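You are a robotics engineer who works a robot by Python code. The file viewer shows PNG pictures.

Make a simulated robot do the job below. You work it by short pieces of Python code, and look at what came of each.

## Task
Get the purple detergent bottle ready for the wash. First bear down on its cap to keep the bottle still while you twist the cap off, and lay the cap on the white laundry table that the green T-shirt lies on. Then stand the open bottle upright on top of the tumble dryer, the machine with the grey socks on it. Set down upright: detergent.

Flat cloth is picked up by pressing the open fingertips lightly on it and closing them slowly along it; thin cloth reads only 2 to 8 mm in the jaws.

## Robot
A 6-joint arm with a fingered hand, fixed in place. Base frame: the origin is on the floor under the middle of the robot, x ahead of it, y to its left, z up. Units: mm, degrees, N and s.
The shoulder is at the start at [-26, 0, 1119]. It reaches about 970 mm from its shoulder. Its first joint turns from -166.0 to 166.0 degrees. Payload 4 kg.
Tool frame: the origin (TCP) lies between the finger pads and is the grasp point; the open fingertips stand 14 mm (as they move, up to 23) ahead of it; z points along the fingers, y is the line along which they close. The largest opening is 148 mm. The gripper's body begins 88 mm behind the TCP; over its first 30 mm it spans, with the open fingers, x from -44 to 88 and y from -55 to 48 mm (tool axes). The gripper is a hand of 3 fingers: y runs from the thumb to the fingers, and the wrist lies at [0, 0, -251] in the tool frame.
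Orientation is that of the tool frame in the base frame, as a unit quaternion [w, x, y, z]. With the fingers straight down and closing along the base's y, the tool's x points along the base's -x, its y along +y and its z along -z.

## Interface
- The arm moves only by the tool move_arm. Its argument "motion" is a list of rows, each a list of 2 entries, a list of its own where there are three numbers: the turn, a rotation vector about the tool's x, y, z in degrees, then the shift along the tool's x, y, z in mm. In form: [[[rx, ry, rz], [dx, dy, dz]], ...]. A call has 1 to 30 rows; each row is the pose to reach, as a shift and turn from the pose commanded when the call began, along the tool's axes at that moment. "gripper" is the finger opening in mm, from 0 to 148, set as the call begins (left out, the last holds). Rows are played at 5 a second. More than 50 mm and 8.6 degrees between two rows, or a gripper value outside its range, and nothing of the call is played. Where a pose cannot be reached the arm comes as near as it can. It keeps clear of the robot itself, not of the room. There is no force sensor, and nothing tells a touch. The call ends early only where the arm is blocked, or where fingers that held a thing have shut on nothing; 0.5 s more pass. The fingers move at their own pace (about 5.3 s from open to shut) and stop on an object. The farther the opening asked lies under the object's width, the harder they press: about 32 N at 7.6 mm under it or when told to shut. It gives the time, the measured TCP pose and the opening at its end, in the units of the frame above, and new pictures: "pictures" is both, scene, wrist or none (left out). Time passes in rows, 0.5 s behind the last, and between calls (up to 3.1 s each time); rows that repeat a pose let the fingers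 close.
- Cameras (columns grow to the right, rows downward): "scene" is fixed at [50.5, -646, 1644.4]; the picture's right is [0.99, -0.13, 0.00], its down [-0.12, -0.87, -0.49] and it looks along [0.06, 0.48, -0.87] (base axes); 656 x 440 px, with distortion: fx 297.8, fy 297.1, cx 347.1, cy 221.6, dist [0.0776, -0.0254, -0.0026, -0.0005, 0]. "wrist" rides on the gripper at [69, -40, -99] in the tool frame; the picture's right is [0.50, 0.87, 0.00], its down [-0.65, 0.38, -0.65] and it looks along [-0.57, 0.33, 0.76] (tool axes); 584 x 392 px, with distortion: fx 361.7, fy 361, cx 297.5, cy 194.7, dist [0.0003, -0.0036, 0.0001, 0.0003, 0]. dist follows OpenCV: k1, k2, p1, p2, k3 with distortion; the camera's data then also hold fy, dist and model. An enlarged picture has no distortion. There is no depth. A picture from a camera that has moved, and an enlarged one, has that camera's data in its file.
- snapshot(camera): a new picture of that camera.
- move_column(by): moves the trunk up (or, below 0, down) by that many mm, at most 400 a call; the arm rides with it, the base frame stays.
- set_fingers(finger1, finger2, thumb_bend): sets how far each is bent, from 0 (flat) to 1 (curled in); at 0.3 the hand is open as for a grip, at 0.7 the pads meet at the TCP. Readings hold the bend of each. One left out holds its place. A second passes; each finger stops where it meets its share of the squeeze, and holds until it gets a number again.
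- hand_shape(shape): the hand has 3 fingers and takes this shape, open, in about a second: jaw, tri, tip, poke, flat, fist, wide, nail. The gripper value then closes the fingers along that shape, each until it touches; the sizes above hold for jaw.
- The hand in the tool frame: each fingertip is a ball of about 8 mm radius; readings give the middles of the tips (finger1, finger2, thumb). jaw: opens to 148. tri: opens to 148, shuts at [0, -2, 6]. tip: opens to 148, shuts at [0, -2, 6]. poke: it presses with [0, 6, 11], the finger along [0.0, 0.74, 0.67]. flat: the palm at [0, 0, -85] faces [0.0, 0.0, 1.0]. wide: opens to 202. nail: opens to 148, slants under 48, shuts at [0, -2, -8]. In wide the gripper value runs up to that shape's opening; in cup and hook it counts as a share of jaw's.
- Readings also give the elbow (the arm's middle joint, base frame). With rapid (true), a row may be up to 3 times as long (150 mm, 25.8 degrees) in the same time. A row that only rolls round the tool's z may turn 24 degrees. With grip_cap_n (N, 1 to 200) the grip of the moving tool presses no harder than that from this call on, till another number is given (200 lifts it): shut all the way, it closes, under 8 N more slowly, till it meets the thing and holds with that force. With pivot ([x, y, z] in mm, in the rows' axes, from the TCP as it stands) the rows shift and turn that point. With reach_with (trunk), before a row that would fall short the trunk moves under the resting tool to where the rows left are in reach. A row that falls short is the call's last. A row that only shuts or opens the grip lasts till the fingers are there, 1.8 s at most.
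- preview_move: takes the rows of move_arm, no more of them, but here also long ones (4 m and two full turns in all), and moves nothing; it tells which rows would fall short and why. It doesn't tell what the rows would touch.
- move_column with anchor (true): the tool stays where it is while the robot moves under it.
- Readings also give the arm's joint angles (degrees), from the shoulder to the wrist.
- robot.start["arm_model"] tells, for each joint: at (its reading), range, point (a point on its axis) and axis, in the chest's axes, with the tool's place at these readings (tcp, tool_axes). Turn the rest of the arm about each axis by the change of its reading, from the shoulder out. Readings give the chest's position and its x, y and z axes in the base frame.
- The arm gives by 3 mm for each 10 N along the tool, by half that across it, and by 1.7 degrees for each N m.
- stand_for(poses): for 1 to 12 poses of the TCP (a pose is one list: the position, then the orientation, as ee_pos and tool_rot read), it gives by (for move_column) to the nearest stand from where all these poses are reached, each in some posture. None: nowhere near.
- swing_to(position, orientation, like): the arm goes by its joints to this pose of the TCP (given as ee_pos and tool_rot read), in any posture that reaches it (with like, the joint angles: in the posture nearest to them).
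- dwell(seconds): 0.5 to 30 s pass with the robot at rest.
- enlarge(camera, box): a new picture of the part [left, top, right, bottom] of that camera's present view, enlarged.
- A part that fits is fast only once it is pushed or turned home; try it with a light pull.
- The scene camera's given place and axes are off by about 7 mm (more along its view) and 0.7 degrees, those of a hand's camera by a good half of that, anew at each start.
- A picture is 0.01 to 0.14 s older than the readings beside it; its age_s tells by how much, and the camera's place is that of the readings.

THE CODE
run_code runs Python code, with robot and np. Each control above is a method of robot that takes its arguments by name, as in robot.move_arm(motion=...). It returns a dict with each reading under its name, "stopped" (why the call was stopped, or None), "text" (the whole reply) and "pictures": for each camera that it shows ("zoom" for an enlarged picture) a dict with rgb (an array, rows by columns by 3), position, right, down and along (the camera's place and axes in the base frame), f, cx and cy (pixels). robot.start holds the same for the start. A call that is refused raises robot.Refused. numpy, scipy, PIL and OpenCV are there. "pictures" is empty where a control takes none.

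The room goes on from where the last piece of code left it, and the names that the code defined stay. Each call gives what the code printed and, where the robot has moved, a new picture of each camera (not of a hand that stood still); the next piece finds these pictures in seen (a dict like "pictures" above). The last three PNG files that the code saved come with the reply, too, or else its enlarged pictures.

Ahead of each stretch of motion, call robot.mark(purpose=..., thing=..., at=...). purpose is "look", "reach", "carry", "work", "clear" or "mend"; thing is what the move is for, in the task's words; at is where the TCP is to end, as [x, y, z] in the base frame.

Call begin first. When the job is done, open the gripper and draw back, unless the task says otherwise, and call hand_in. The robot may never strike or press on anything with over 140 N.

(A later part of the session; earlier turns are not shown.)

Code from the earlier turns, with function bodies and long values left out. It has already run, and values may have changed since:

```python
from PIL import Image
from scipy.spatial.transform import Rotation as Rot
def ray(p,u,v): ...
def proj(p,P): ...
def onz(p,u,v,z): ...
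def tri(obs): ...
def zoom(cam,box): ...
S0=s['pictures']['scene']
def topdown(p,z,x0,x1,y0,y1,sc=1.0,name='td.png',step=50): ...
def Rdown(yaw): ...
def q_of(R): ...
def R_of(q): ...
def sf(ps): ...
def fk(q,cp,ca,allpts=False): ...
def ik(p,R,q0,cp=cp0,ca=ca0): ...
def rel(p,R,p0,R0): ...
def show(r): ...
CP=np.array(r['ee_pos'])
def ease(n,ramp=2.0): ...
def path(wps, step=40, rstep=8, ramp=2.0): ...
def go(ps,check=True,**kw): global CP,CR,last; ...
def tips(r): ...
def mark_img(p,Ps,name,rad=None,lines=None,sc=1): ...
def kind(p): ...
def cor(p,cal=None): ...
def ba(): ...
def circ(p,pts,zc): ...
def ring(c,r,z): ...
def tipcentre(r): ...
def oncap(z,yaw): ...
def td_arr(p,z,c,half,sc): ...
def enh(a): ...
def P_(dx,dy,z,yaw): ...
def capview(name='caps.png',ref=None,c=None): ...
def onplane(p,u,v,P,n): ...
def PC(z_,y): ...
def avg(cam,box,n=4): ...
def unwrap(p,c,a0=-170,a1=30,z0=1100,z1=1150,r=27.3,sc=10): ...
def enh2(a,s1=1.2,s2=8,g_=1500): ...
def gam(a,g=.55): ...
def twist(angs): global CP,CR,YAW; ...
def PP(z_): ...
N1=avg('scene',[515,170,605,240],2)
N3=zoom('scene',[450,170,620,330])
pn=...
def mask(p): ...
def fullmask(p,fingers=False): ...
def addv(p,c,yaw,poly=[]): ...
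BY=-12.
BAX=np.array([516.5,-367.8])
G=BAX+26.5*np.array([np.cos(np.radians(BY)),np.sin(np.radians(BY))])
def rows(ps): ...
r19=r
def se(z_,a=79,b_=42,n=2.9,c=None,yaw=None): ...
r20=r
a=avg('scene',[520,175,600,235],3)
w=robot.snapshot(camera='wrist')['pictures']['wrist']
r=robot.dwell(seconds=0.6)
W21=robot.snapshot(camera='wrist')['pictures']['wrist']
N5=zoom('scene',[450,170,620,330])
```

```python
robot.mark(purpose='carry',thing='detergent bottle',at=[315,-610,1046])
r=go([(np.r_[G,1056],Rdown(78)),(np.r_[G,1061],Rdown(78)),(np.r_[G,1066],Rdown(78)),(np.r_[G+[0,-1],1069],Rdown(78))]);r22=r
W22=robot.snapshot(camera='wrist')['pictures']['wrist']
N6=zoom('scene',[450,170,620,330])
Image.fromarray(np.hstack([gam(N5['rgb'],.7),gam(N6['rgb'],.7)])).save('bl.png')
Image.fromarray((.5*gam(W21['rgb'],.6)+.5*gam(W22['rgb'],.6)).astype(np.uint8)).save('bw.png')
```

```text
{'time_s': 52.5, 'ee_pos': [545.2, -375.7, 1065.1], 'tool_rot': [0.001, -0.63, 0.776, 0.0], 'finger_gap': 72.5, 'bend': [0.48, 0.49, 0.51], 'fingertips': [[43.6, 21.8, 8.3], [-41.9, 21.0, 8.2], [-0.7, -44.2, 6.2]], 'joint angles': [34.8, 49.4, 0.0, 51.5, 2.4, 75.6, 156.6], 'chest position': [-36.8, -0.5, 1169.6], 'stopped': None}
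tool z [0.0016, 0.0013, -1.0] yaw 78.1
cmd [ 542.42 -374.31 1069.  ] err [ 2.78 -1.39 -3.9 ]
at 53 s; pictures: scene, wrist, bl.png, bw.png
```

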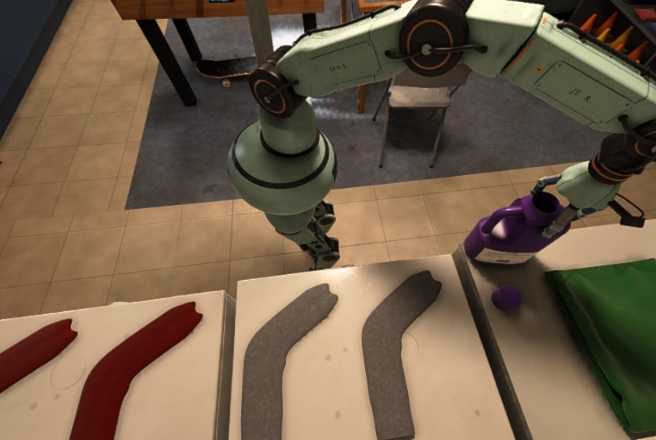

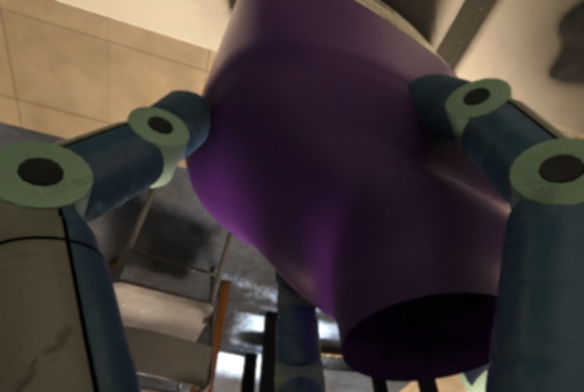

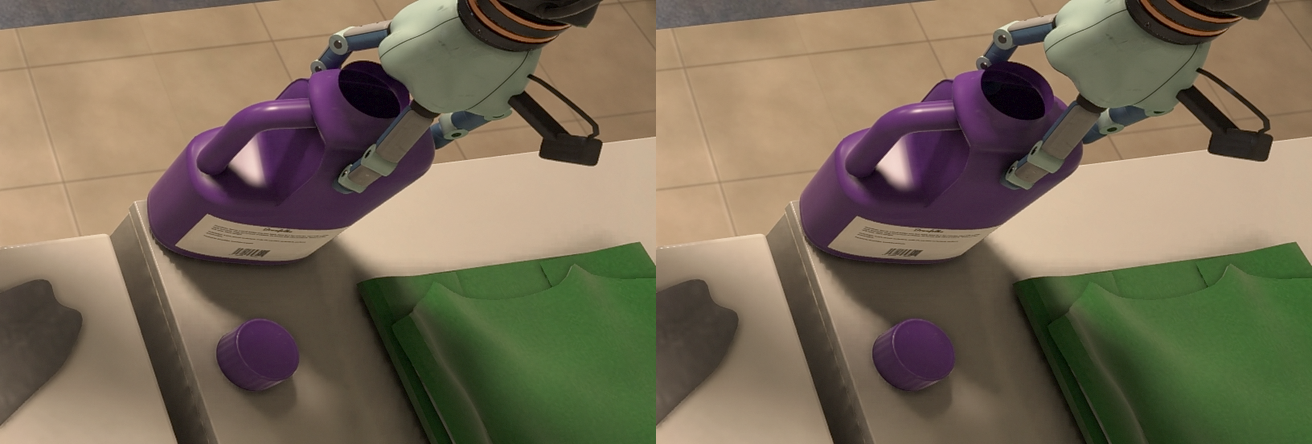

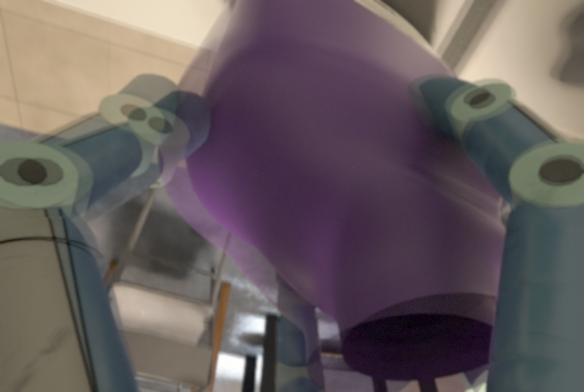

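```python
r=go([(np.r_[G+[0,-1.5],1074],Rdown(78)),(np.r_[G+[-1,-4],1080],Rdown(78)),(np.r_[G+[-2,-9],1084],Rdown(78)),(np.r_[G+[-3,-13],1085],Rdown(78))]);r23=r
W23=robot.snapshot(camera='wrist')['pictures']['wrist']
N7=zoom('scene',[450,170,620,330])
Image.fromarray(np.hstack([gam(N6['rgb'],.7),gam(N7['rgb'],.7)])).save('bl.png')
Image.fromarray((.5*gam(W23['rgb'],.6)+.5*gam(W22['rgb'],.6)).astype(np.uint8)).save('bw.png')
```

```text
{'time_s': 53.8, 'ee_pos': [542.8, -386.8, 1081.3], 'tool_rot': [0.002, -0.63, 0.777, -0.003], 'finger_gap': 59.0, 'bend': [0.5, 0.51, 0.55], 'fingertips': [[40.4, 18.1, 7.9], [-39.1, 17.4, 8.4], [-0.3, -33.5, 4.9]], 'joint angles': [35.9, 49.7, 0.0, 48.3, 2.6, 78.3, 155.6], 'chest position': [-36.6, -0.6, 1169.7], 'stopped': None}
tool z [0.0069, -0.0021, -1.0] yaw 78.1
cmd [ 539.42 -386.31 1085.  ] err [ 3.38 -0.49 -3.7 ]
at 54 s; pictures: scene, wrist, bl.png, bw.png
```

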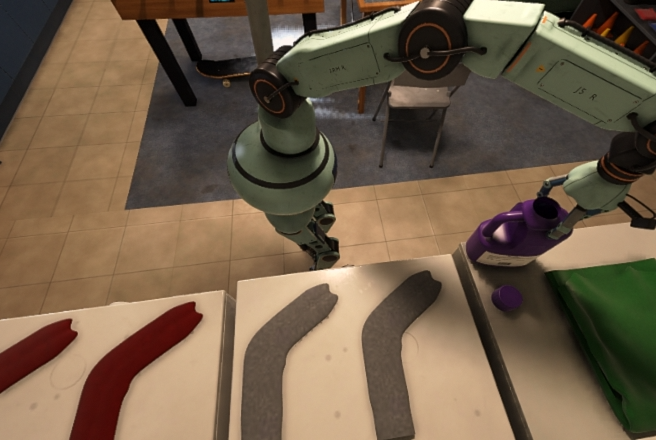

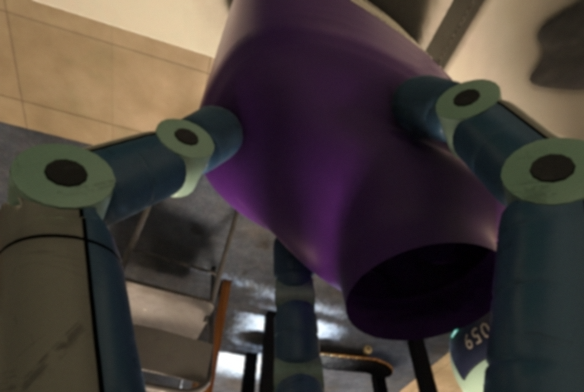

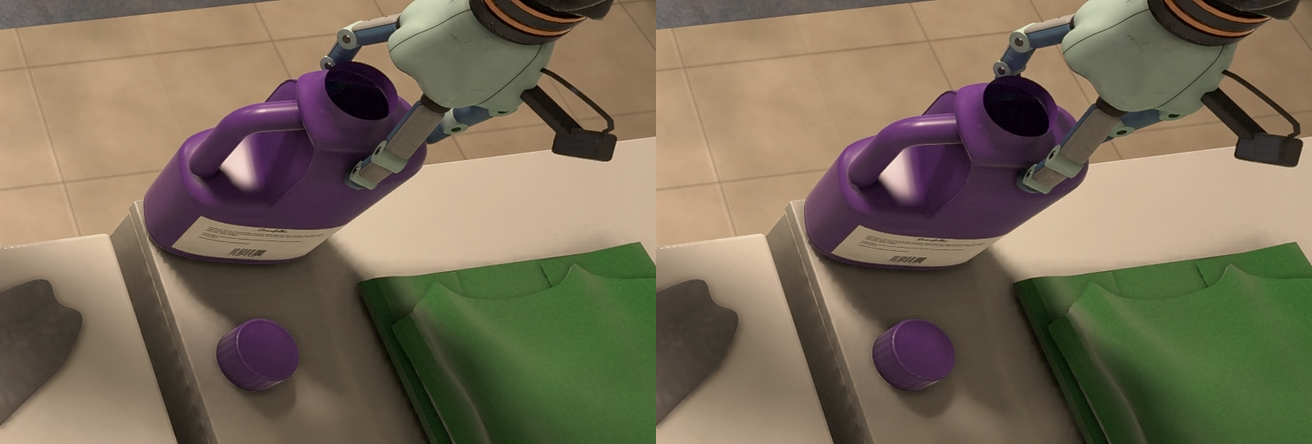

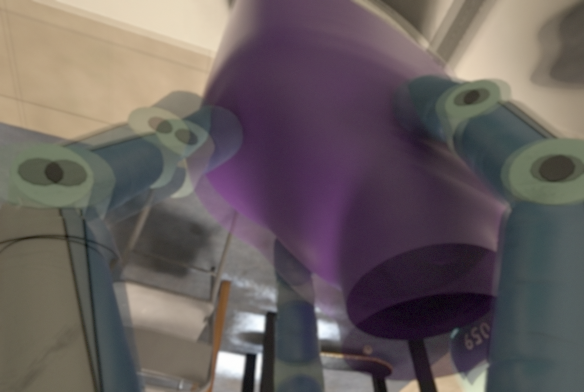

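```python
robot.mark(purpose='mend',thing='detergent bottle',at=[542,-386,1079])
b=CP.copy()
r=go([(b+[1.5,0,-3.5],Rdown(78)),(b+[3,0,-7],Rdown(78))])
r=go([(CP.copy(),Rdown(78))]*2+[(CP+[0,0,2],Rdown(78)),(CP+[0,0,6],Rdown(78)),(CP+[-1,0,14],Rdown(78)),(CP+[-4,1,24],Rdown(78))],gripper=86);r24=r
W24=robot.snapshot(camera='wrist')['pictures']['wrist']
N8=zoom('scene',[450,170,620,330]);N9=avg('scene',[515,170,605,240],2)
Image.fromarray(gam(N8['rgb'],.7)).save('n8.png');Image.fromarray(gam(N9['rgb'],.7)).save('n9.png')
```

```text
{'time_s': 54.7, 'ee_pos': [545.5, -384.9, 1081.1], 'tool_rot': [0.002, -0.63, 0.776, -0.004], 'finger_gap': 53.4, 'bend': [0.52, 0.53, 0.56], 'fingertips': [[37.9, 13.2, 8.0], [-39.2, 9.8, 6.1], [-0.5, -30.4, 4.1]], 'joint angles': [35.7, 50.6, 0.0, 46.7, 2.5, 79.0, 155.9], 'chest position': [-35.9, 0.0, 1171.1], 'stopped': None}
tool z [0.0082, -0.0037, -1.0] yaw 78.1
cmd [ 542.42 -386.31 1078.  ] err [3.08 1.41 3.1 ]
{'time_s': 57.2, 'ee_pos': [538.3, -386.0, 1102.7], 'tool_rot': [-0.001, -0.629, 0.777, -0.001], 'finger_gap': 85.4, 'bend': [0.47, 0.48, 0.47], 'fingertips': [[45.2, 25.0, 5.9], [-42.5, 24.5, 6.5], [0.6, -50.5, 5.8]], 'joint angles': [35.9, 49.2, 0.0, 45.8, 2.3, 81.7, 155.7], 'chest position': [-36.3, -0.3, 1171.0], 'stopped': None}
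tool z [-0.0003, -0.0028, -1.0] yaw 78.0
cmd [ 538.42 -385.31 1102.  ] err [-0.12 -0.69  0.7 ]
at 57 s; pictures: scene, wrist, n8.png, n9.png
```

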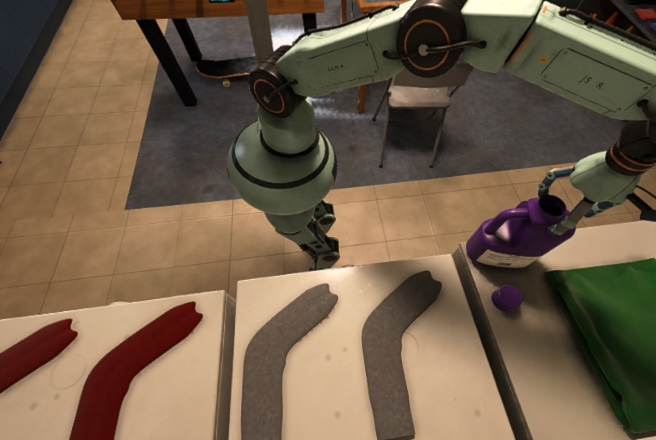

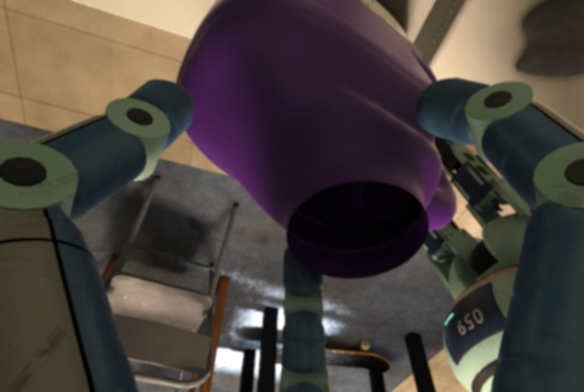

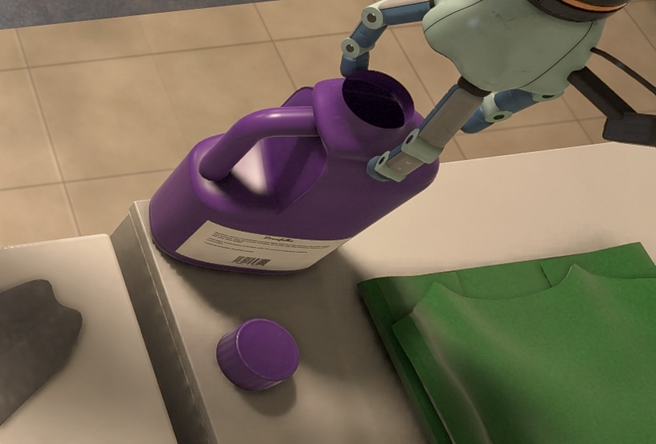

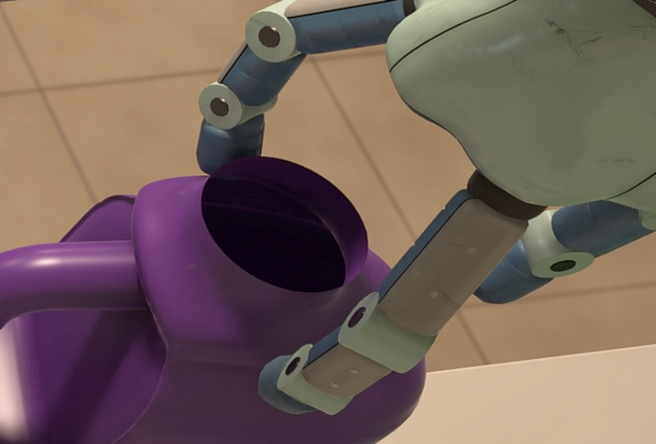

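```python
pn2=[(u+7.5,v+23) for u,v in pn]
pw3=[(287,238),(296,211),(325,189),(365,181),(405,187),(426,208),(425,237),(400,265),(352,278),(310,268)]
for zc in (1108,1112,1115): print(zc,circ(cor(N9),pn2,zc),circ(cor(W24),pw3,zc),circ(cor(N1),pn,zc))
NK=BAX+circ(cor(N9),pn2,1113)[0]-circ(cor(N1),pn,1113)[0]+[0,0.5];print(NK)
robot.mark(purpose='reach',thing='detergent bottle',at=[float(NK[0]),float(NK[1]),1118])
b=CP.copy()
ps=[(np.r_[b[:2]+(NK-b[:2])*t,z_],Rdown(78)) for t,z_ in ((.15,1110),(.5,1116),(.85,1118),(1,1118))]
r=go(ps,gripper=68)
r=go([ps[-1]]*6,gripper=0);r25=r;print(tipcentre(r))
W25=robot.snapshot(camera='wrist')['pictures']['wrist']
N10=zoom('scene',[450,170,620,330])
```

```text
1108 (array([ 522.1 , -372.99]), np.float64(25.6), np.float64(0.72)) (array([ 515.52, -374.91]), np.float64(26.2), np.float64(0.34)) (array([ 523.71, -364.22]), np.float64(25.8), np.float64(0.74))
1112 (array([ 518.6 , -375.02]), np.float64(25.4), np.float64(0.71)) (array([ 517.8 , -378.72]), np.float64(25.1), np.float64(0.32)) (array([ 520.2 , -366.31]), np.float64(25.6), np.float64(0.73))
1115 (array([ 515.98, -376.53]), np.float64(25.2), np.float64(0.71)) (array([ 519.51, -381.58]), np.float64(24.2), np.float64(0.31)) (array([ 517.57, -367.88]), np.float64(25.5), np.float64(0.73))
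[ 514.9  -375.99]
{'time_s': 58.5, 'ee_pos': [517.2, -377.1, 1118.2], 'tool_rot': [-0.001, -0.629, 0.777, -0.001], 'finger_gap': 67.7, 'bend': [0.52, 0.52, 0.52], 'fingertips': [[36.0, 21.0, 6.2], [-36.7, 21.1, 6.3], [0.4, -42.0, 5.9]], 'joint angles': [36.5, 43.3, 0.0, 54.4, 2.4, 79.0, 155.0], 'chest position': [-36.3, -0.4, 1171.0], 'stopped': None}
tool z [-0.0003, -0.0028, -1.0] yaw 78.0
cmd [ 514.9  -375.99 1118.  ] err [ 2.3  -1.11  0.2 ]
{'time_s': 60.9, 'ee_pos': [517.9, -376.2, 1117.9], 'tool_rot': [0.0, -0.631, 0.776, 0.0], 'finger_gap': 46.0, 'bend': [0.58, 0.57, 0.58], 'fingertips': [[25.7, 15.2, 4.8], [-27.8, 16.7, 5.2], [-0.3, -29.5, 4.7]], 'joint angles': [36.5, 43.4, 0.0, 54.4, 2.4, 79.0, 154.8], 'chest position': [-36.1, -0.2, 1171.0], 'stopped': None}
tool z [0.0, 0.0, -1.0] yaw 78.2
cmd [ 514.9  -375.99 1118.  ] err [ 3.   -0.21 -0.1 ]
(array([-1.47,  1.09]), np.float64(30.612337767862346), np.float64(4.8999999999999995))
at 61 s; pictures: scene, wrist, 352_zoom.png
```

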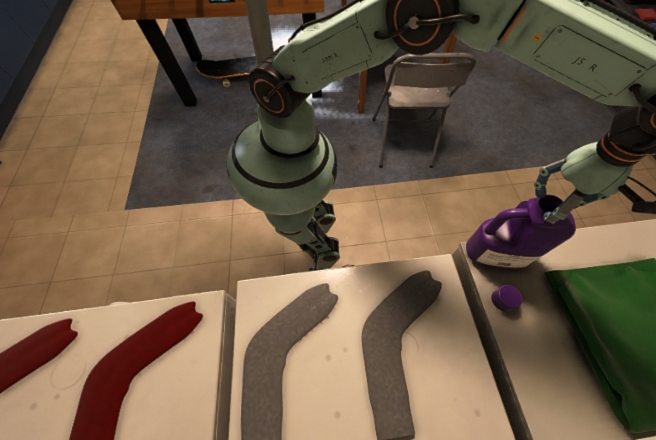

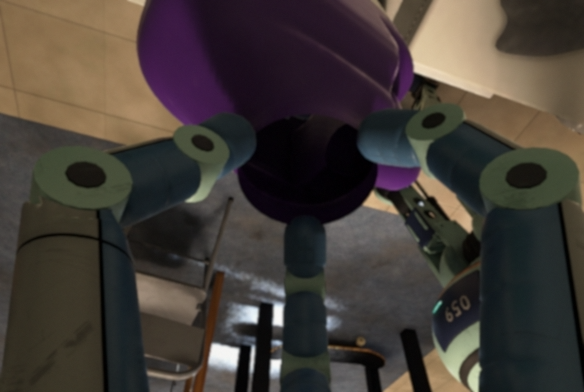

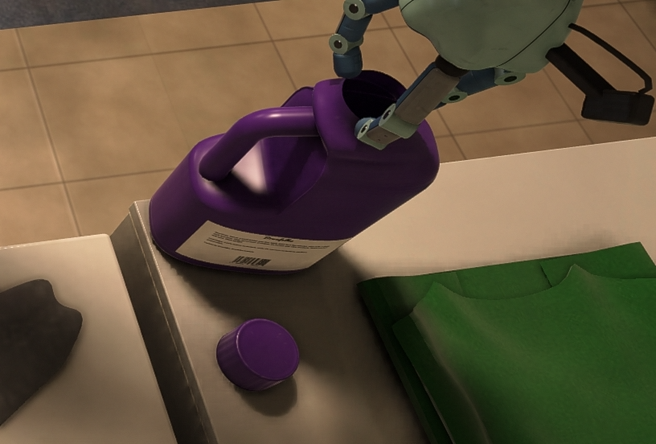

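```python
robot.mark(purpose='carry',thing='detergent bottle',at=[295,-612,1110])
r=go([(np.r_[NK,z_],Rdown(78)) for z_ in (1121,1126,1132,1137,1140)]);r26=r;print(tipcentre(r))
W26=robot.snapshot(camera='wrist')['pictures']['wrist']
N11=zoom('scene',[450,170,620,330])
Image.fromarray(np.hstack([gam(N10['rgb'],.7),gam(N11['rgb'],.7)])).save('bl.png')
Image.fromarray((.5*gam(W25['rgb'],.6)+.5*gam(W26['rgb'],.6)).astype(np.uint8)).resize((1168,784)).save('bw.png')
```

```text
{'time_s': 63.1, 'ee_pos': [516.7, -376.9, 1140.2], 'tool_rot': [-0.001, -0.63, 0.776, 0.001], 'finger_gap': 45.6, 'bend': [0.59, 0.57, 0.58], 'fingertips': [[25.5, 15.6, 5.1], [-28.3, 16.1, 5.9], [-0.6, -29.0, 5.4]], 'joint angles': [36.6, 42.7, 0.0, 51.8, 2.4, 82.3, 155.0], 'chest position': [-35.0, -0.3, 1170.2], 'stopped': None}
tool z [-0.0028, 0.0003, -1.0] yaw 78.1
cmd [ 514.9  -375.99 1140.  ] err [ 1.8  -0.91  0.2 ]
(array([-1.53,  1.48]), np.float64(30.4974721232003), np.float64(5.466666666666666))
at 63 s; pictures: scene, wrist, bl.png, bw.png
```

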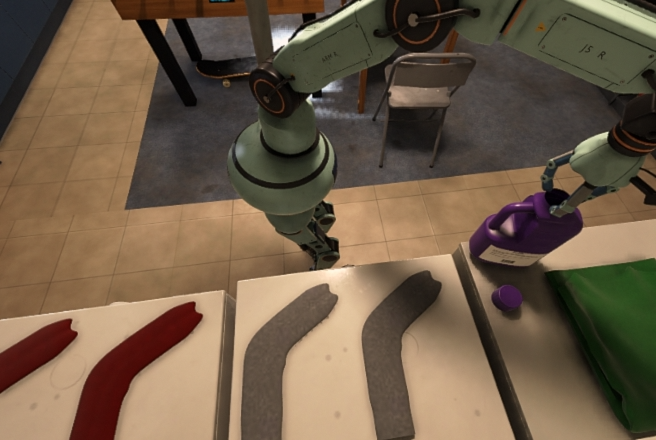

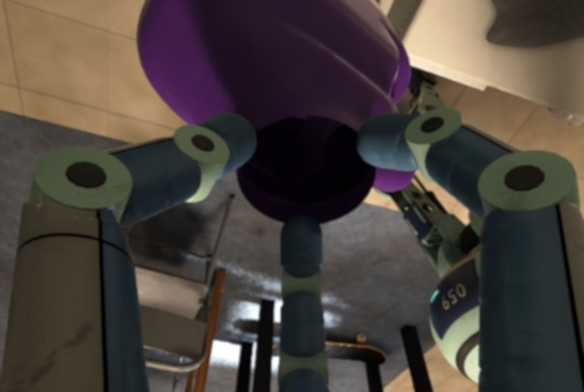

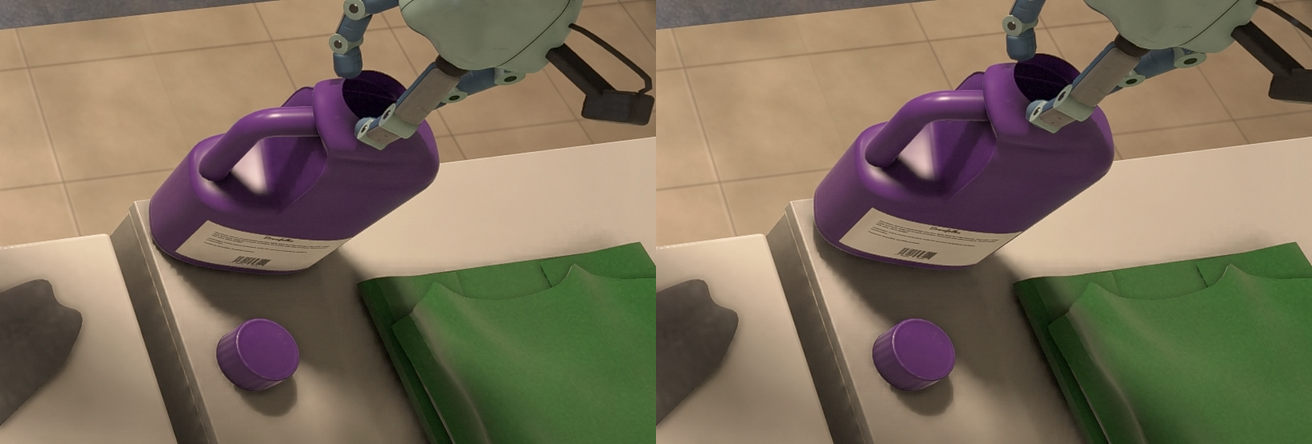

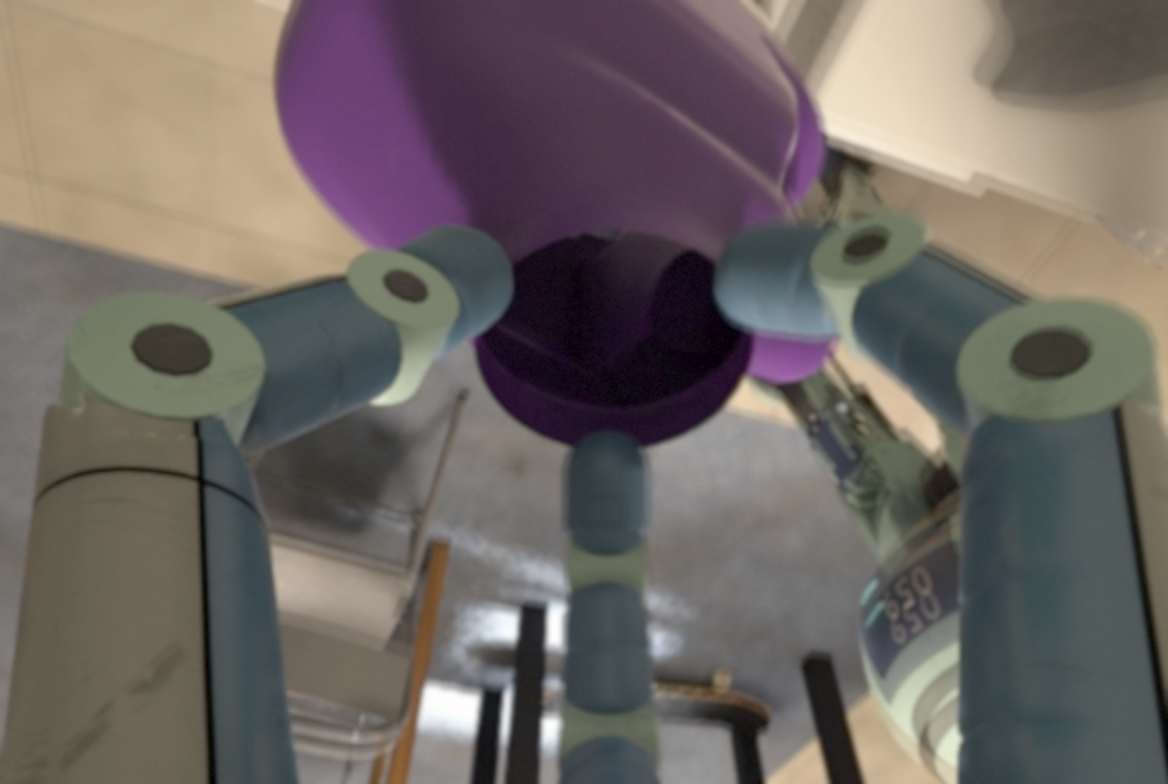

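```python
robot.mark(purpose='carry',thing='detergent bottle',at=[292,-606,1109])
ps=path([(*CP,78),(495,-386,1160,80),(440,-412,1176,88),(370,-470,1172,101),(315,-550,1150,114),(292,-606,1127,122)],step=24,rstep=5,ramp=4)
q=np.array(r['joint angles']);info=[]
for p,R in ps:
    q,e=ik(p,R,q,np.array(r['chest position']),np.array(r['chest axes']))
    M=R.as_matrix();yw=np.degrees(np.arctan2(-M[1,0],-M[0,0]))
    B=se(p[2]-260,c=p[:2],yaw=yw-93);d=np.linalg.norm(B[:,:2]-[484,-503],axis=1).min()-28
    info.append((round(d),round(p[2]-260-898),float(q[3]),e))
print(len(ps),info)
assert all(max(i[0],i[1])>15 and i[2]>22 and i[3]<1 for i in info)
r=go(ps);r27=r;print(tipcentre(r))
W27=robot.snapshot(camera='wrist')['pictures']['wrist']
Q1=zoom('scene',[340,250,580,440])
mark_img(cor(Q1),[],'q1.png',lines=[se(850,c=(294,-606),yaw=29),se(867,c=(294,-606),yaw=29)],sc=1.6)
Image.fromarray((.5*gam(W27['rgb'],.6)+.5*gam(W26['rgb'],.6)).astype(np.uint8)).save('bw.png')
```

```text
19 [(59, -14, 52.8, 0.0), (54, -7, 53.0, 0.0), (48, 1, 53.7, 0.0), (39, 8, 55.6, 0.0), (29, 15, 58.5, 0.0), (20, 18, 61.0, 0.0), (13, 18, 62.8, 0.0), (9, 17, 63.8, 0.0), (10, 15, 64.0, 0.0), (15, 14, 63.3, 0.0), (24, 11, 62.1, 0.0), (36, 6, 60.2, 0.0), (50, 0, 57.7, 0.0), (65, -7, 54.4, 0.0), (80, -14, 50.1, 0.0), (92, -20, 45.9, 0.0), (102, -25, 42.1, 0.0), (108, -29, 39.1, 0.0), (111, -31, 37.5, 0.0)]
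Traceback (most recent call last):
  File "code56", line 11, in <module>
    assert all(max(i[0],i[1])>15 and i[2]>22 and i[3]<1 for i in info)
           ~~~^^^^^^^^^^^^^^^^^^^^^^^^^^^^^^^^^^^^^^^^^^^^^^^^^^^^^^^^
AssertionError
at 63 s; pictures: none, as the robot has not moved
```

```python
robot.mark(purpose='carry',thing='detergent bottle',at=[292,-606,1109])
ps=path([(*CP,78),(492,-381,1158,80),(425,-402,1175,88),(352,-462,1172,101),(306,-548,1150,114),(292,-606,1127,122)],step=24,rstep=5,ramp=4)
q=np.array(r['joint angles']);info=[]
for p,R in ps:
    q,e=ik(p,R,q,np.array(r['chest position']),np.array(r['chest axes']))
    M=R.as_matrix();yw=np.degrees(np.arctan2(-M[1,0],-M[0,0]))
    B=se(p[2]-260,c=p[:2],yaw=yw-93);d=np.linalg.norm(B[:,:2]-[484,-503],axis=1).min()-28
    info.append((round(d),round(p[2]-260-898),float(q[3]),e))
print(len(ps),info)
assert all(max(i[0],i[1])>18 and i[2]>22 and i[3]<1 for i in info)
r=go(ps);r27=r;print(tipcentre(r))
W27=robot.snapshot(camera='wrist')['pictures']['wrist']
Q1=zoom('scene',[340,250,580,440])
mark_img(cor(Q1),[],'q1.png',lines=[se(850,c=(294,-606),yaw=29),se(867,c=(294,-606),yaw=29)],sc=1.6)
Image.fromarray((.5*gam(W27['rgb'],.6)+.5*gam(W26['rgb'],.6)).astype(np.uint8)).save('bw.png')
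```

```text
19 [(59, -15, 53.3, 0.0), (56, -8, 54.4, 0.0), (51, 0, 56.3, 0.0), (45, 6, 59.4, 0.0), (38, 13, 63.2, 0.0), (33, 17, 66.4, 0.0), (30, 17, 68.8, 0.0), (28, 16, 70.0, 0.0), (29, 15, 70.1, 0.0), (33, 14, 69.2, 0.0), (40, 12, 67.5, 0.0), (49, 7, 65.1, 0.0), (60, 1, 61.9, 0.0), (72, -6, 57.7, 0.0), (85, -13, 52.6, 0.0), (95, -20, 47.6, 0.0), (103, -25, 43.1, 0.0), (108, -29, 39.5, 0.0), (111, -31, 37.5, 0.0)]
{'time_s': 67.3, 'ee_pos': [292.2, -605.9, 1126.0], 'tool_rot': [0.002, 0.875, -0.484, 0.0], 'finger_gap': 45.6, 'bend': [0.59, 0.57, 0.58], 'fingertips': [[25.5, 15.6, 5.1], [-28.3, 16.1, 5.9], [-0.6, -29.0, 5.4]], 'joint angles': [64.8, 53.0, 0.0, 37.3, 3.4, 87.9, 83.1], 'chest position': [-36.3, -1.7, 1170.2], 'stopped': None}
tool z [-0.0019, -0.0035, -1.0] yaw 122.1
cmd [ 292. -606. 1127.] err [ 0.2  0.1 -1. ]
(array([-1.53,  1.48]), np.float64(30.4974721232003), np.float64(5.466666666666666))
at 67 s; pictures: scene, wrist, q1.png, bw.png
```

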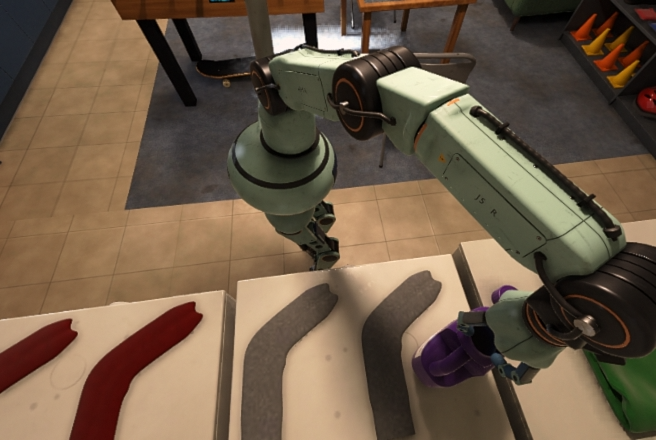

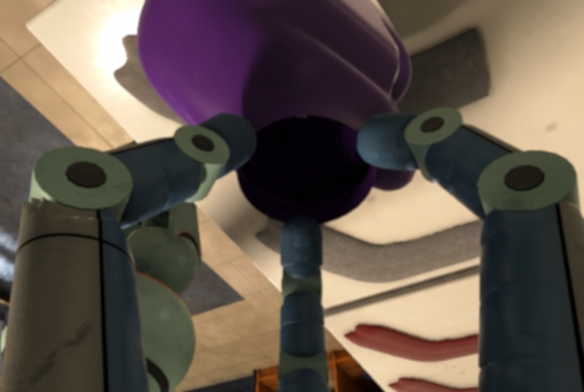

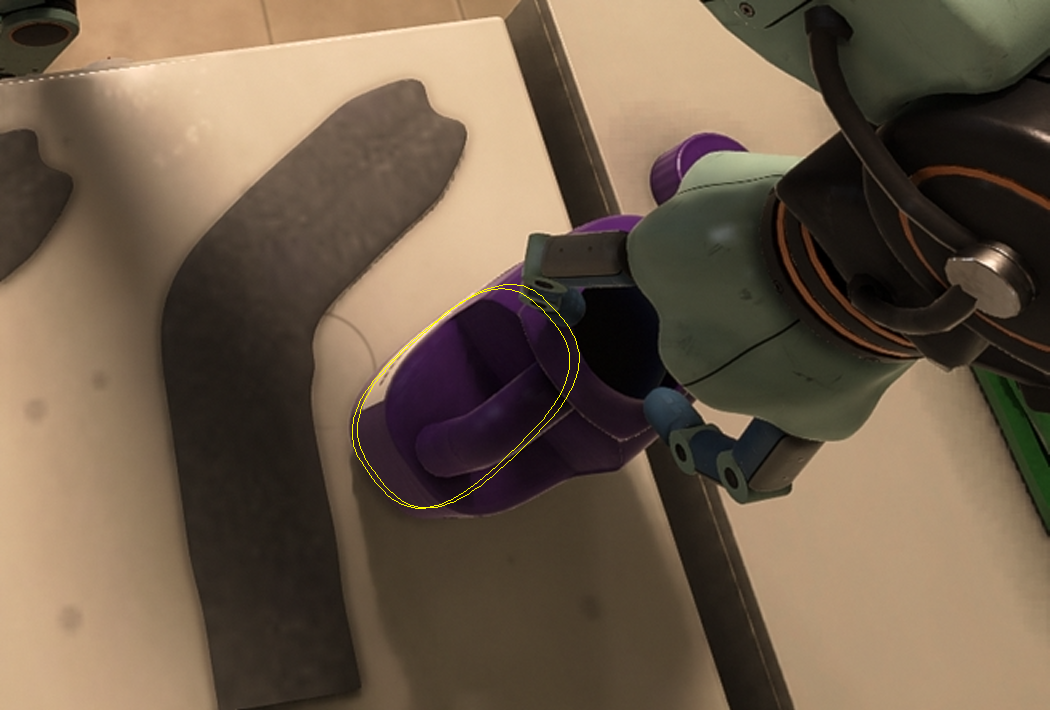

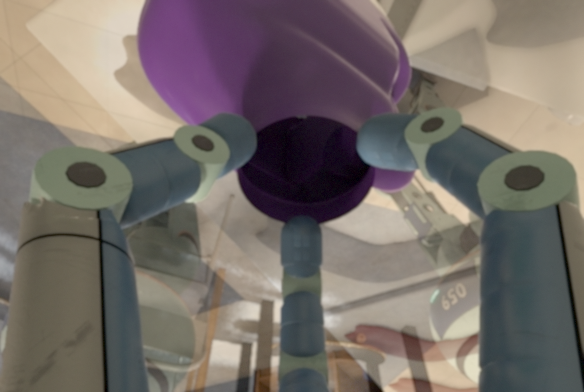

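```python
def PD(z_): return (np.array([292,-606,z_]),Rdown(122))
r=go([PD(1121),PD(1115),PD(1111),PD(1108),PD(1105.5)]);r28=r
print(fk(np.array(r['joint angles']),np.array(r['chest position']),np.array(r['chest axes']))[0])
Q2=zoom('scene',[390,300,500,410])
```

```text
{'time_s': 68.6, 'ee_pos': [293.0, -605.2, 1109.1], 'tool_rot': [0.002, 0.875, -0.484, -0.001], 'finger_gap': 45.6, 'bend': [0.59, 0.57, 0.58], 'fingertips': [[25.5, 15.6, 5.1], [-28.2, 15.3, 6.2], [-0.6, -29.0, 5.4]], 'joint angles': [64.7, 52.8, 0.0, 40.7, 3.4, 84.7, 83.1], 'chest position': [-35.3, -1.9, 1170.4], 'stopped': None}
tool z [-0.0037, -0.0025, -1.0] yaw 122.1
cmd [ 292.  -606.  1105.5] err [1.  0.8 3.6]
[ 293.72 -607.1  1109.53]
at 69 s; pictures: scene, wrist, 366_zoom.png
```

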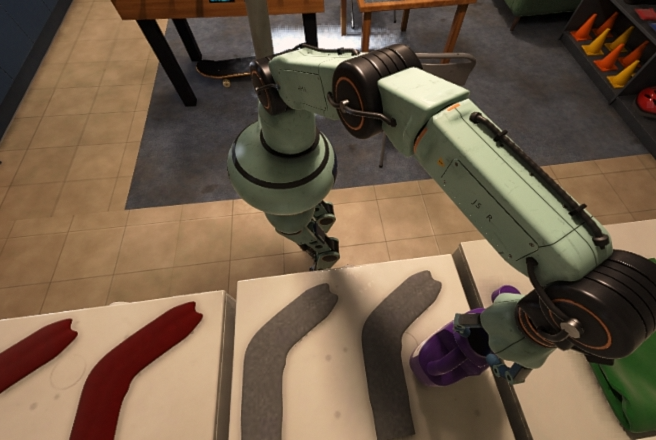

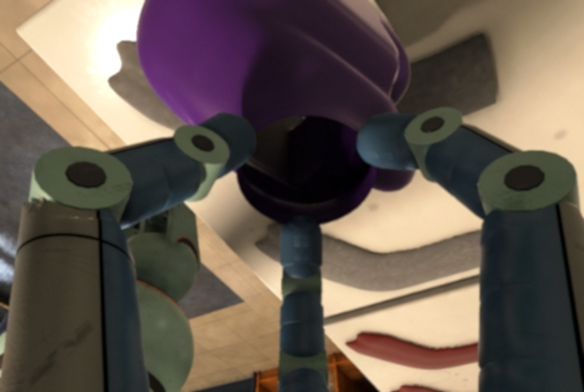

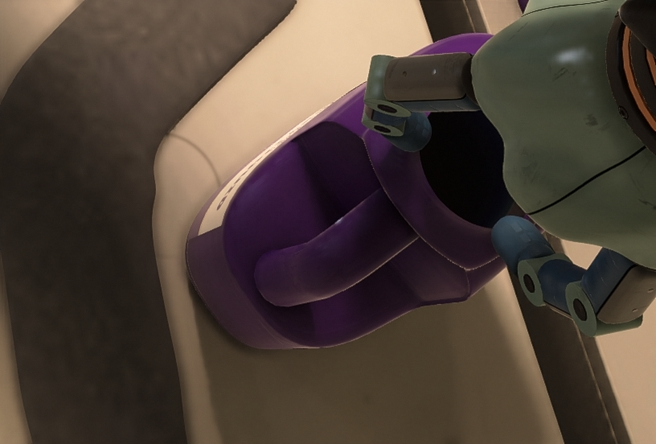

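```python
robot.mark(purpose='clear',thing='detergent bottle',at=[150,-420,1270])
r=go([PD(1109)]*4,gripper=104)
assert min(np.linalg.norm(np.array(r['fingertips'])[:,:2],axis=1))>39
wp=[(292,-606,1118),(291,-604,1136),(289,-600,1156),(277,-582,1180),(254,-551,1205),(226,-515,1227),(198,-480,1245),(174,-450,1259),(158,-430,1267),(150,-420,1270)]
ps=[(np.array(w,float),Rdown(122)) for w in wp]
print(np.linalg.norm(np.diff(np.array(wp),axis=0),axis=1))
ps[5]=(np.array([227,-517,1226.]),Rdown(122))
ps[6]=(np.array([199,-482,1244.]),Rdown(122))
r=go(ps)
Z1=zoom('scene',[330,225,656,440]);Image.fromarray(Z1['rgb']).resize((1100,726),Image.BICUBIC).save('z1.png')
SF=robot.snapshot(camera='scene')['pictures']['scene']
Image.fromarray((.5*S0['rgb']+.5*SF['rgb']).astype(np.uint8)).resize((1312,880),Image.BICUBIC).save('fin.png')
```

```text
{'time_s': 70.6, 'ee_pos': [293.7, -605.2, 1110.3], 'tool_rot': [0.002, 0.875, -0.484, 0.0], 'finger_gap': 102.6, 'bend': [0.42, 0.42, 0.43], 'fingertips': [[52.1, 29.2, 5.3], [-51.8, 30.6, 6.0], [0.7, -59.7, 5.3]], 'joint angles': [64.7, 53.0, 0.0, 40.2, 3.4, 85.0, 83.1], 'chest position': [-36.6, 0.5, 1169.7], 'stopped': None}
tool z [-0.0019, -0.0035, -1.0] yaw 122.1
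cmd [ 292. -606. 1109.] err [1.7 0.8 1.3]
[18.14 20.49 32.31 45.99 50.64 48.3  40.89 26.83 13.15]
{'time_s': 72.9, 'ee_pos': [152.3, -419.5, 1269.7], 'tool_rot': [0.0, 0.875, -0.485, 0.001], 'finger_gap': 102.7, 'bend': [0.42, 0.42, 0.43], 'fingertips': [[52.1, 29.2, 5.3], [-51.8, 30.6, 6.0], [0.7, -59.7, 5.3]], 'joint angles': [72.4, 8.5, 0.0, 88.0, 4.0, 82.2, 75.0], 'chest position': [-36.6, 0.6, 1169.7], 'stopped': None}
tool z [0.0017, -0.001, -1.0] yaw 122.0
cmd [ 150. -420. 1270.] err [ 2.3  0.5 -0.3]
at 73 s; pictures: scene, wrist, z1.png, fin.png
```

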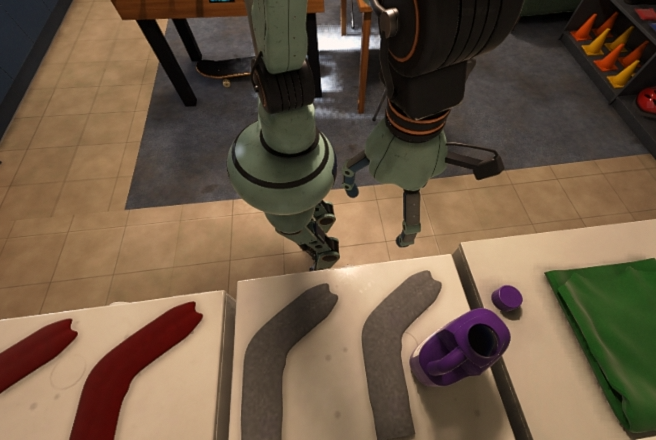

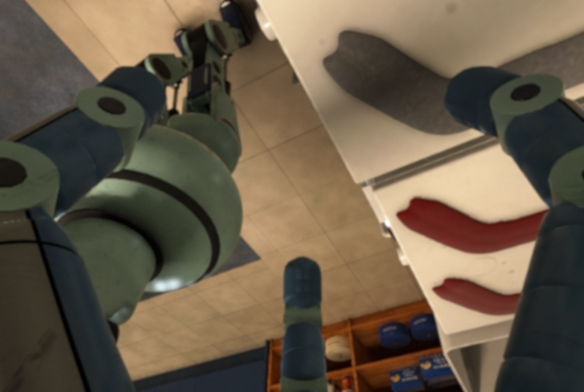

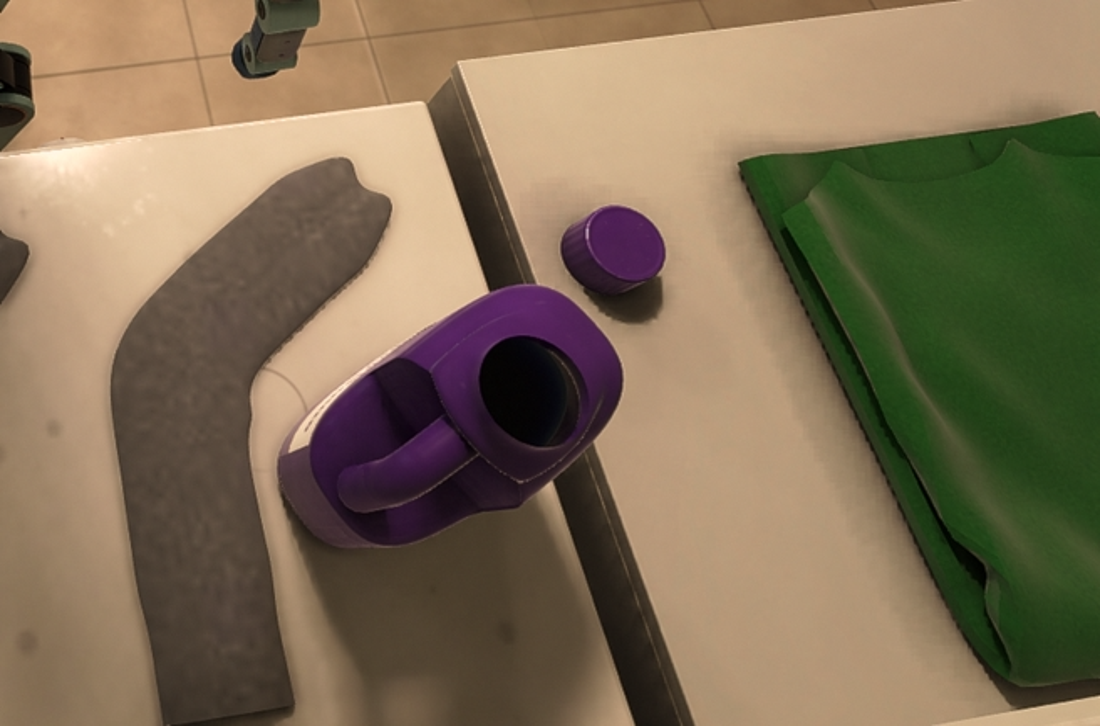

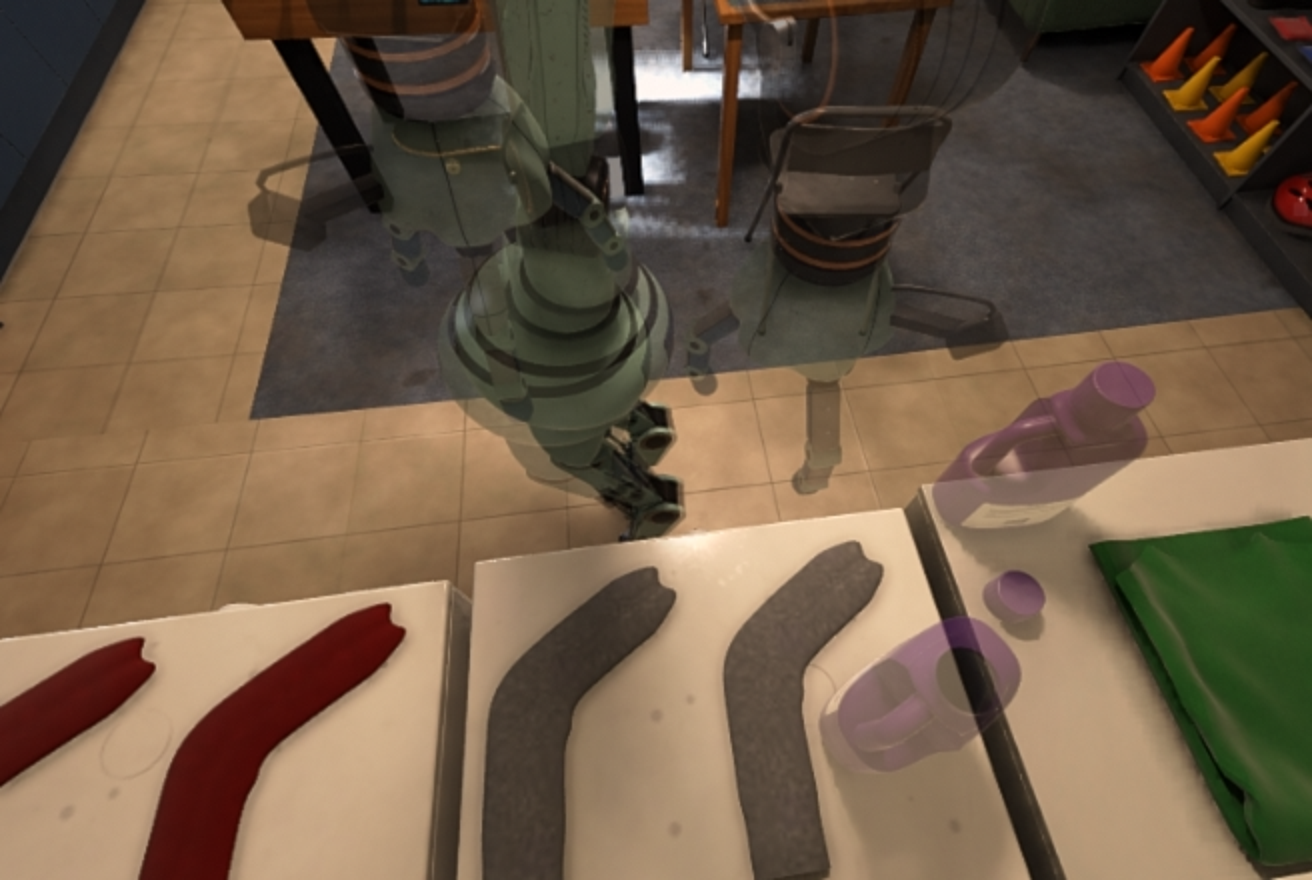

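Request:
hand_in()

```text
Handed in.
```

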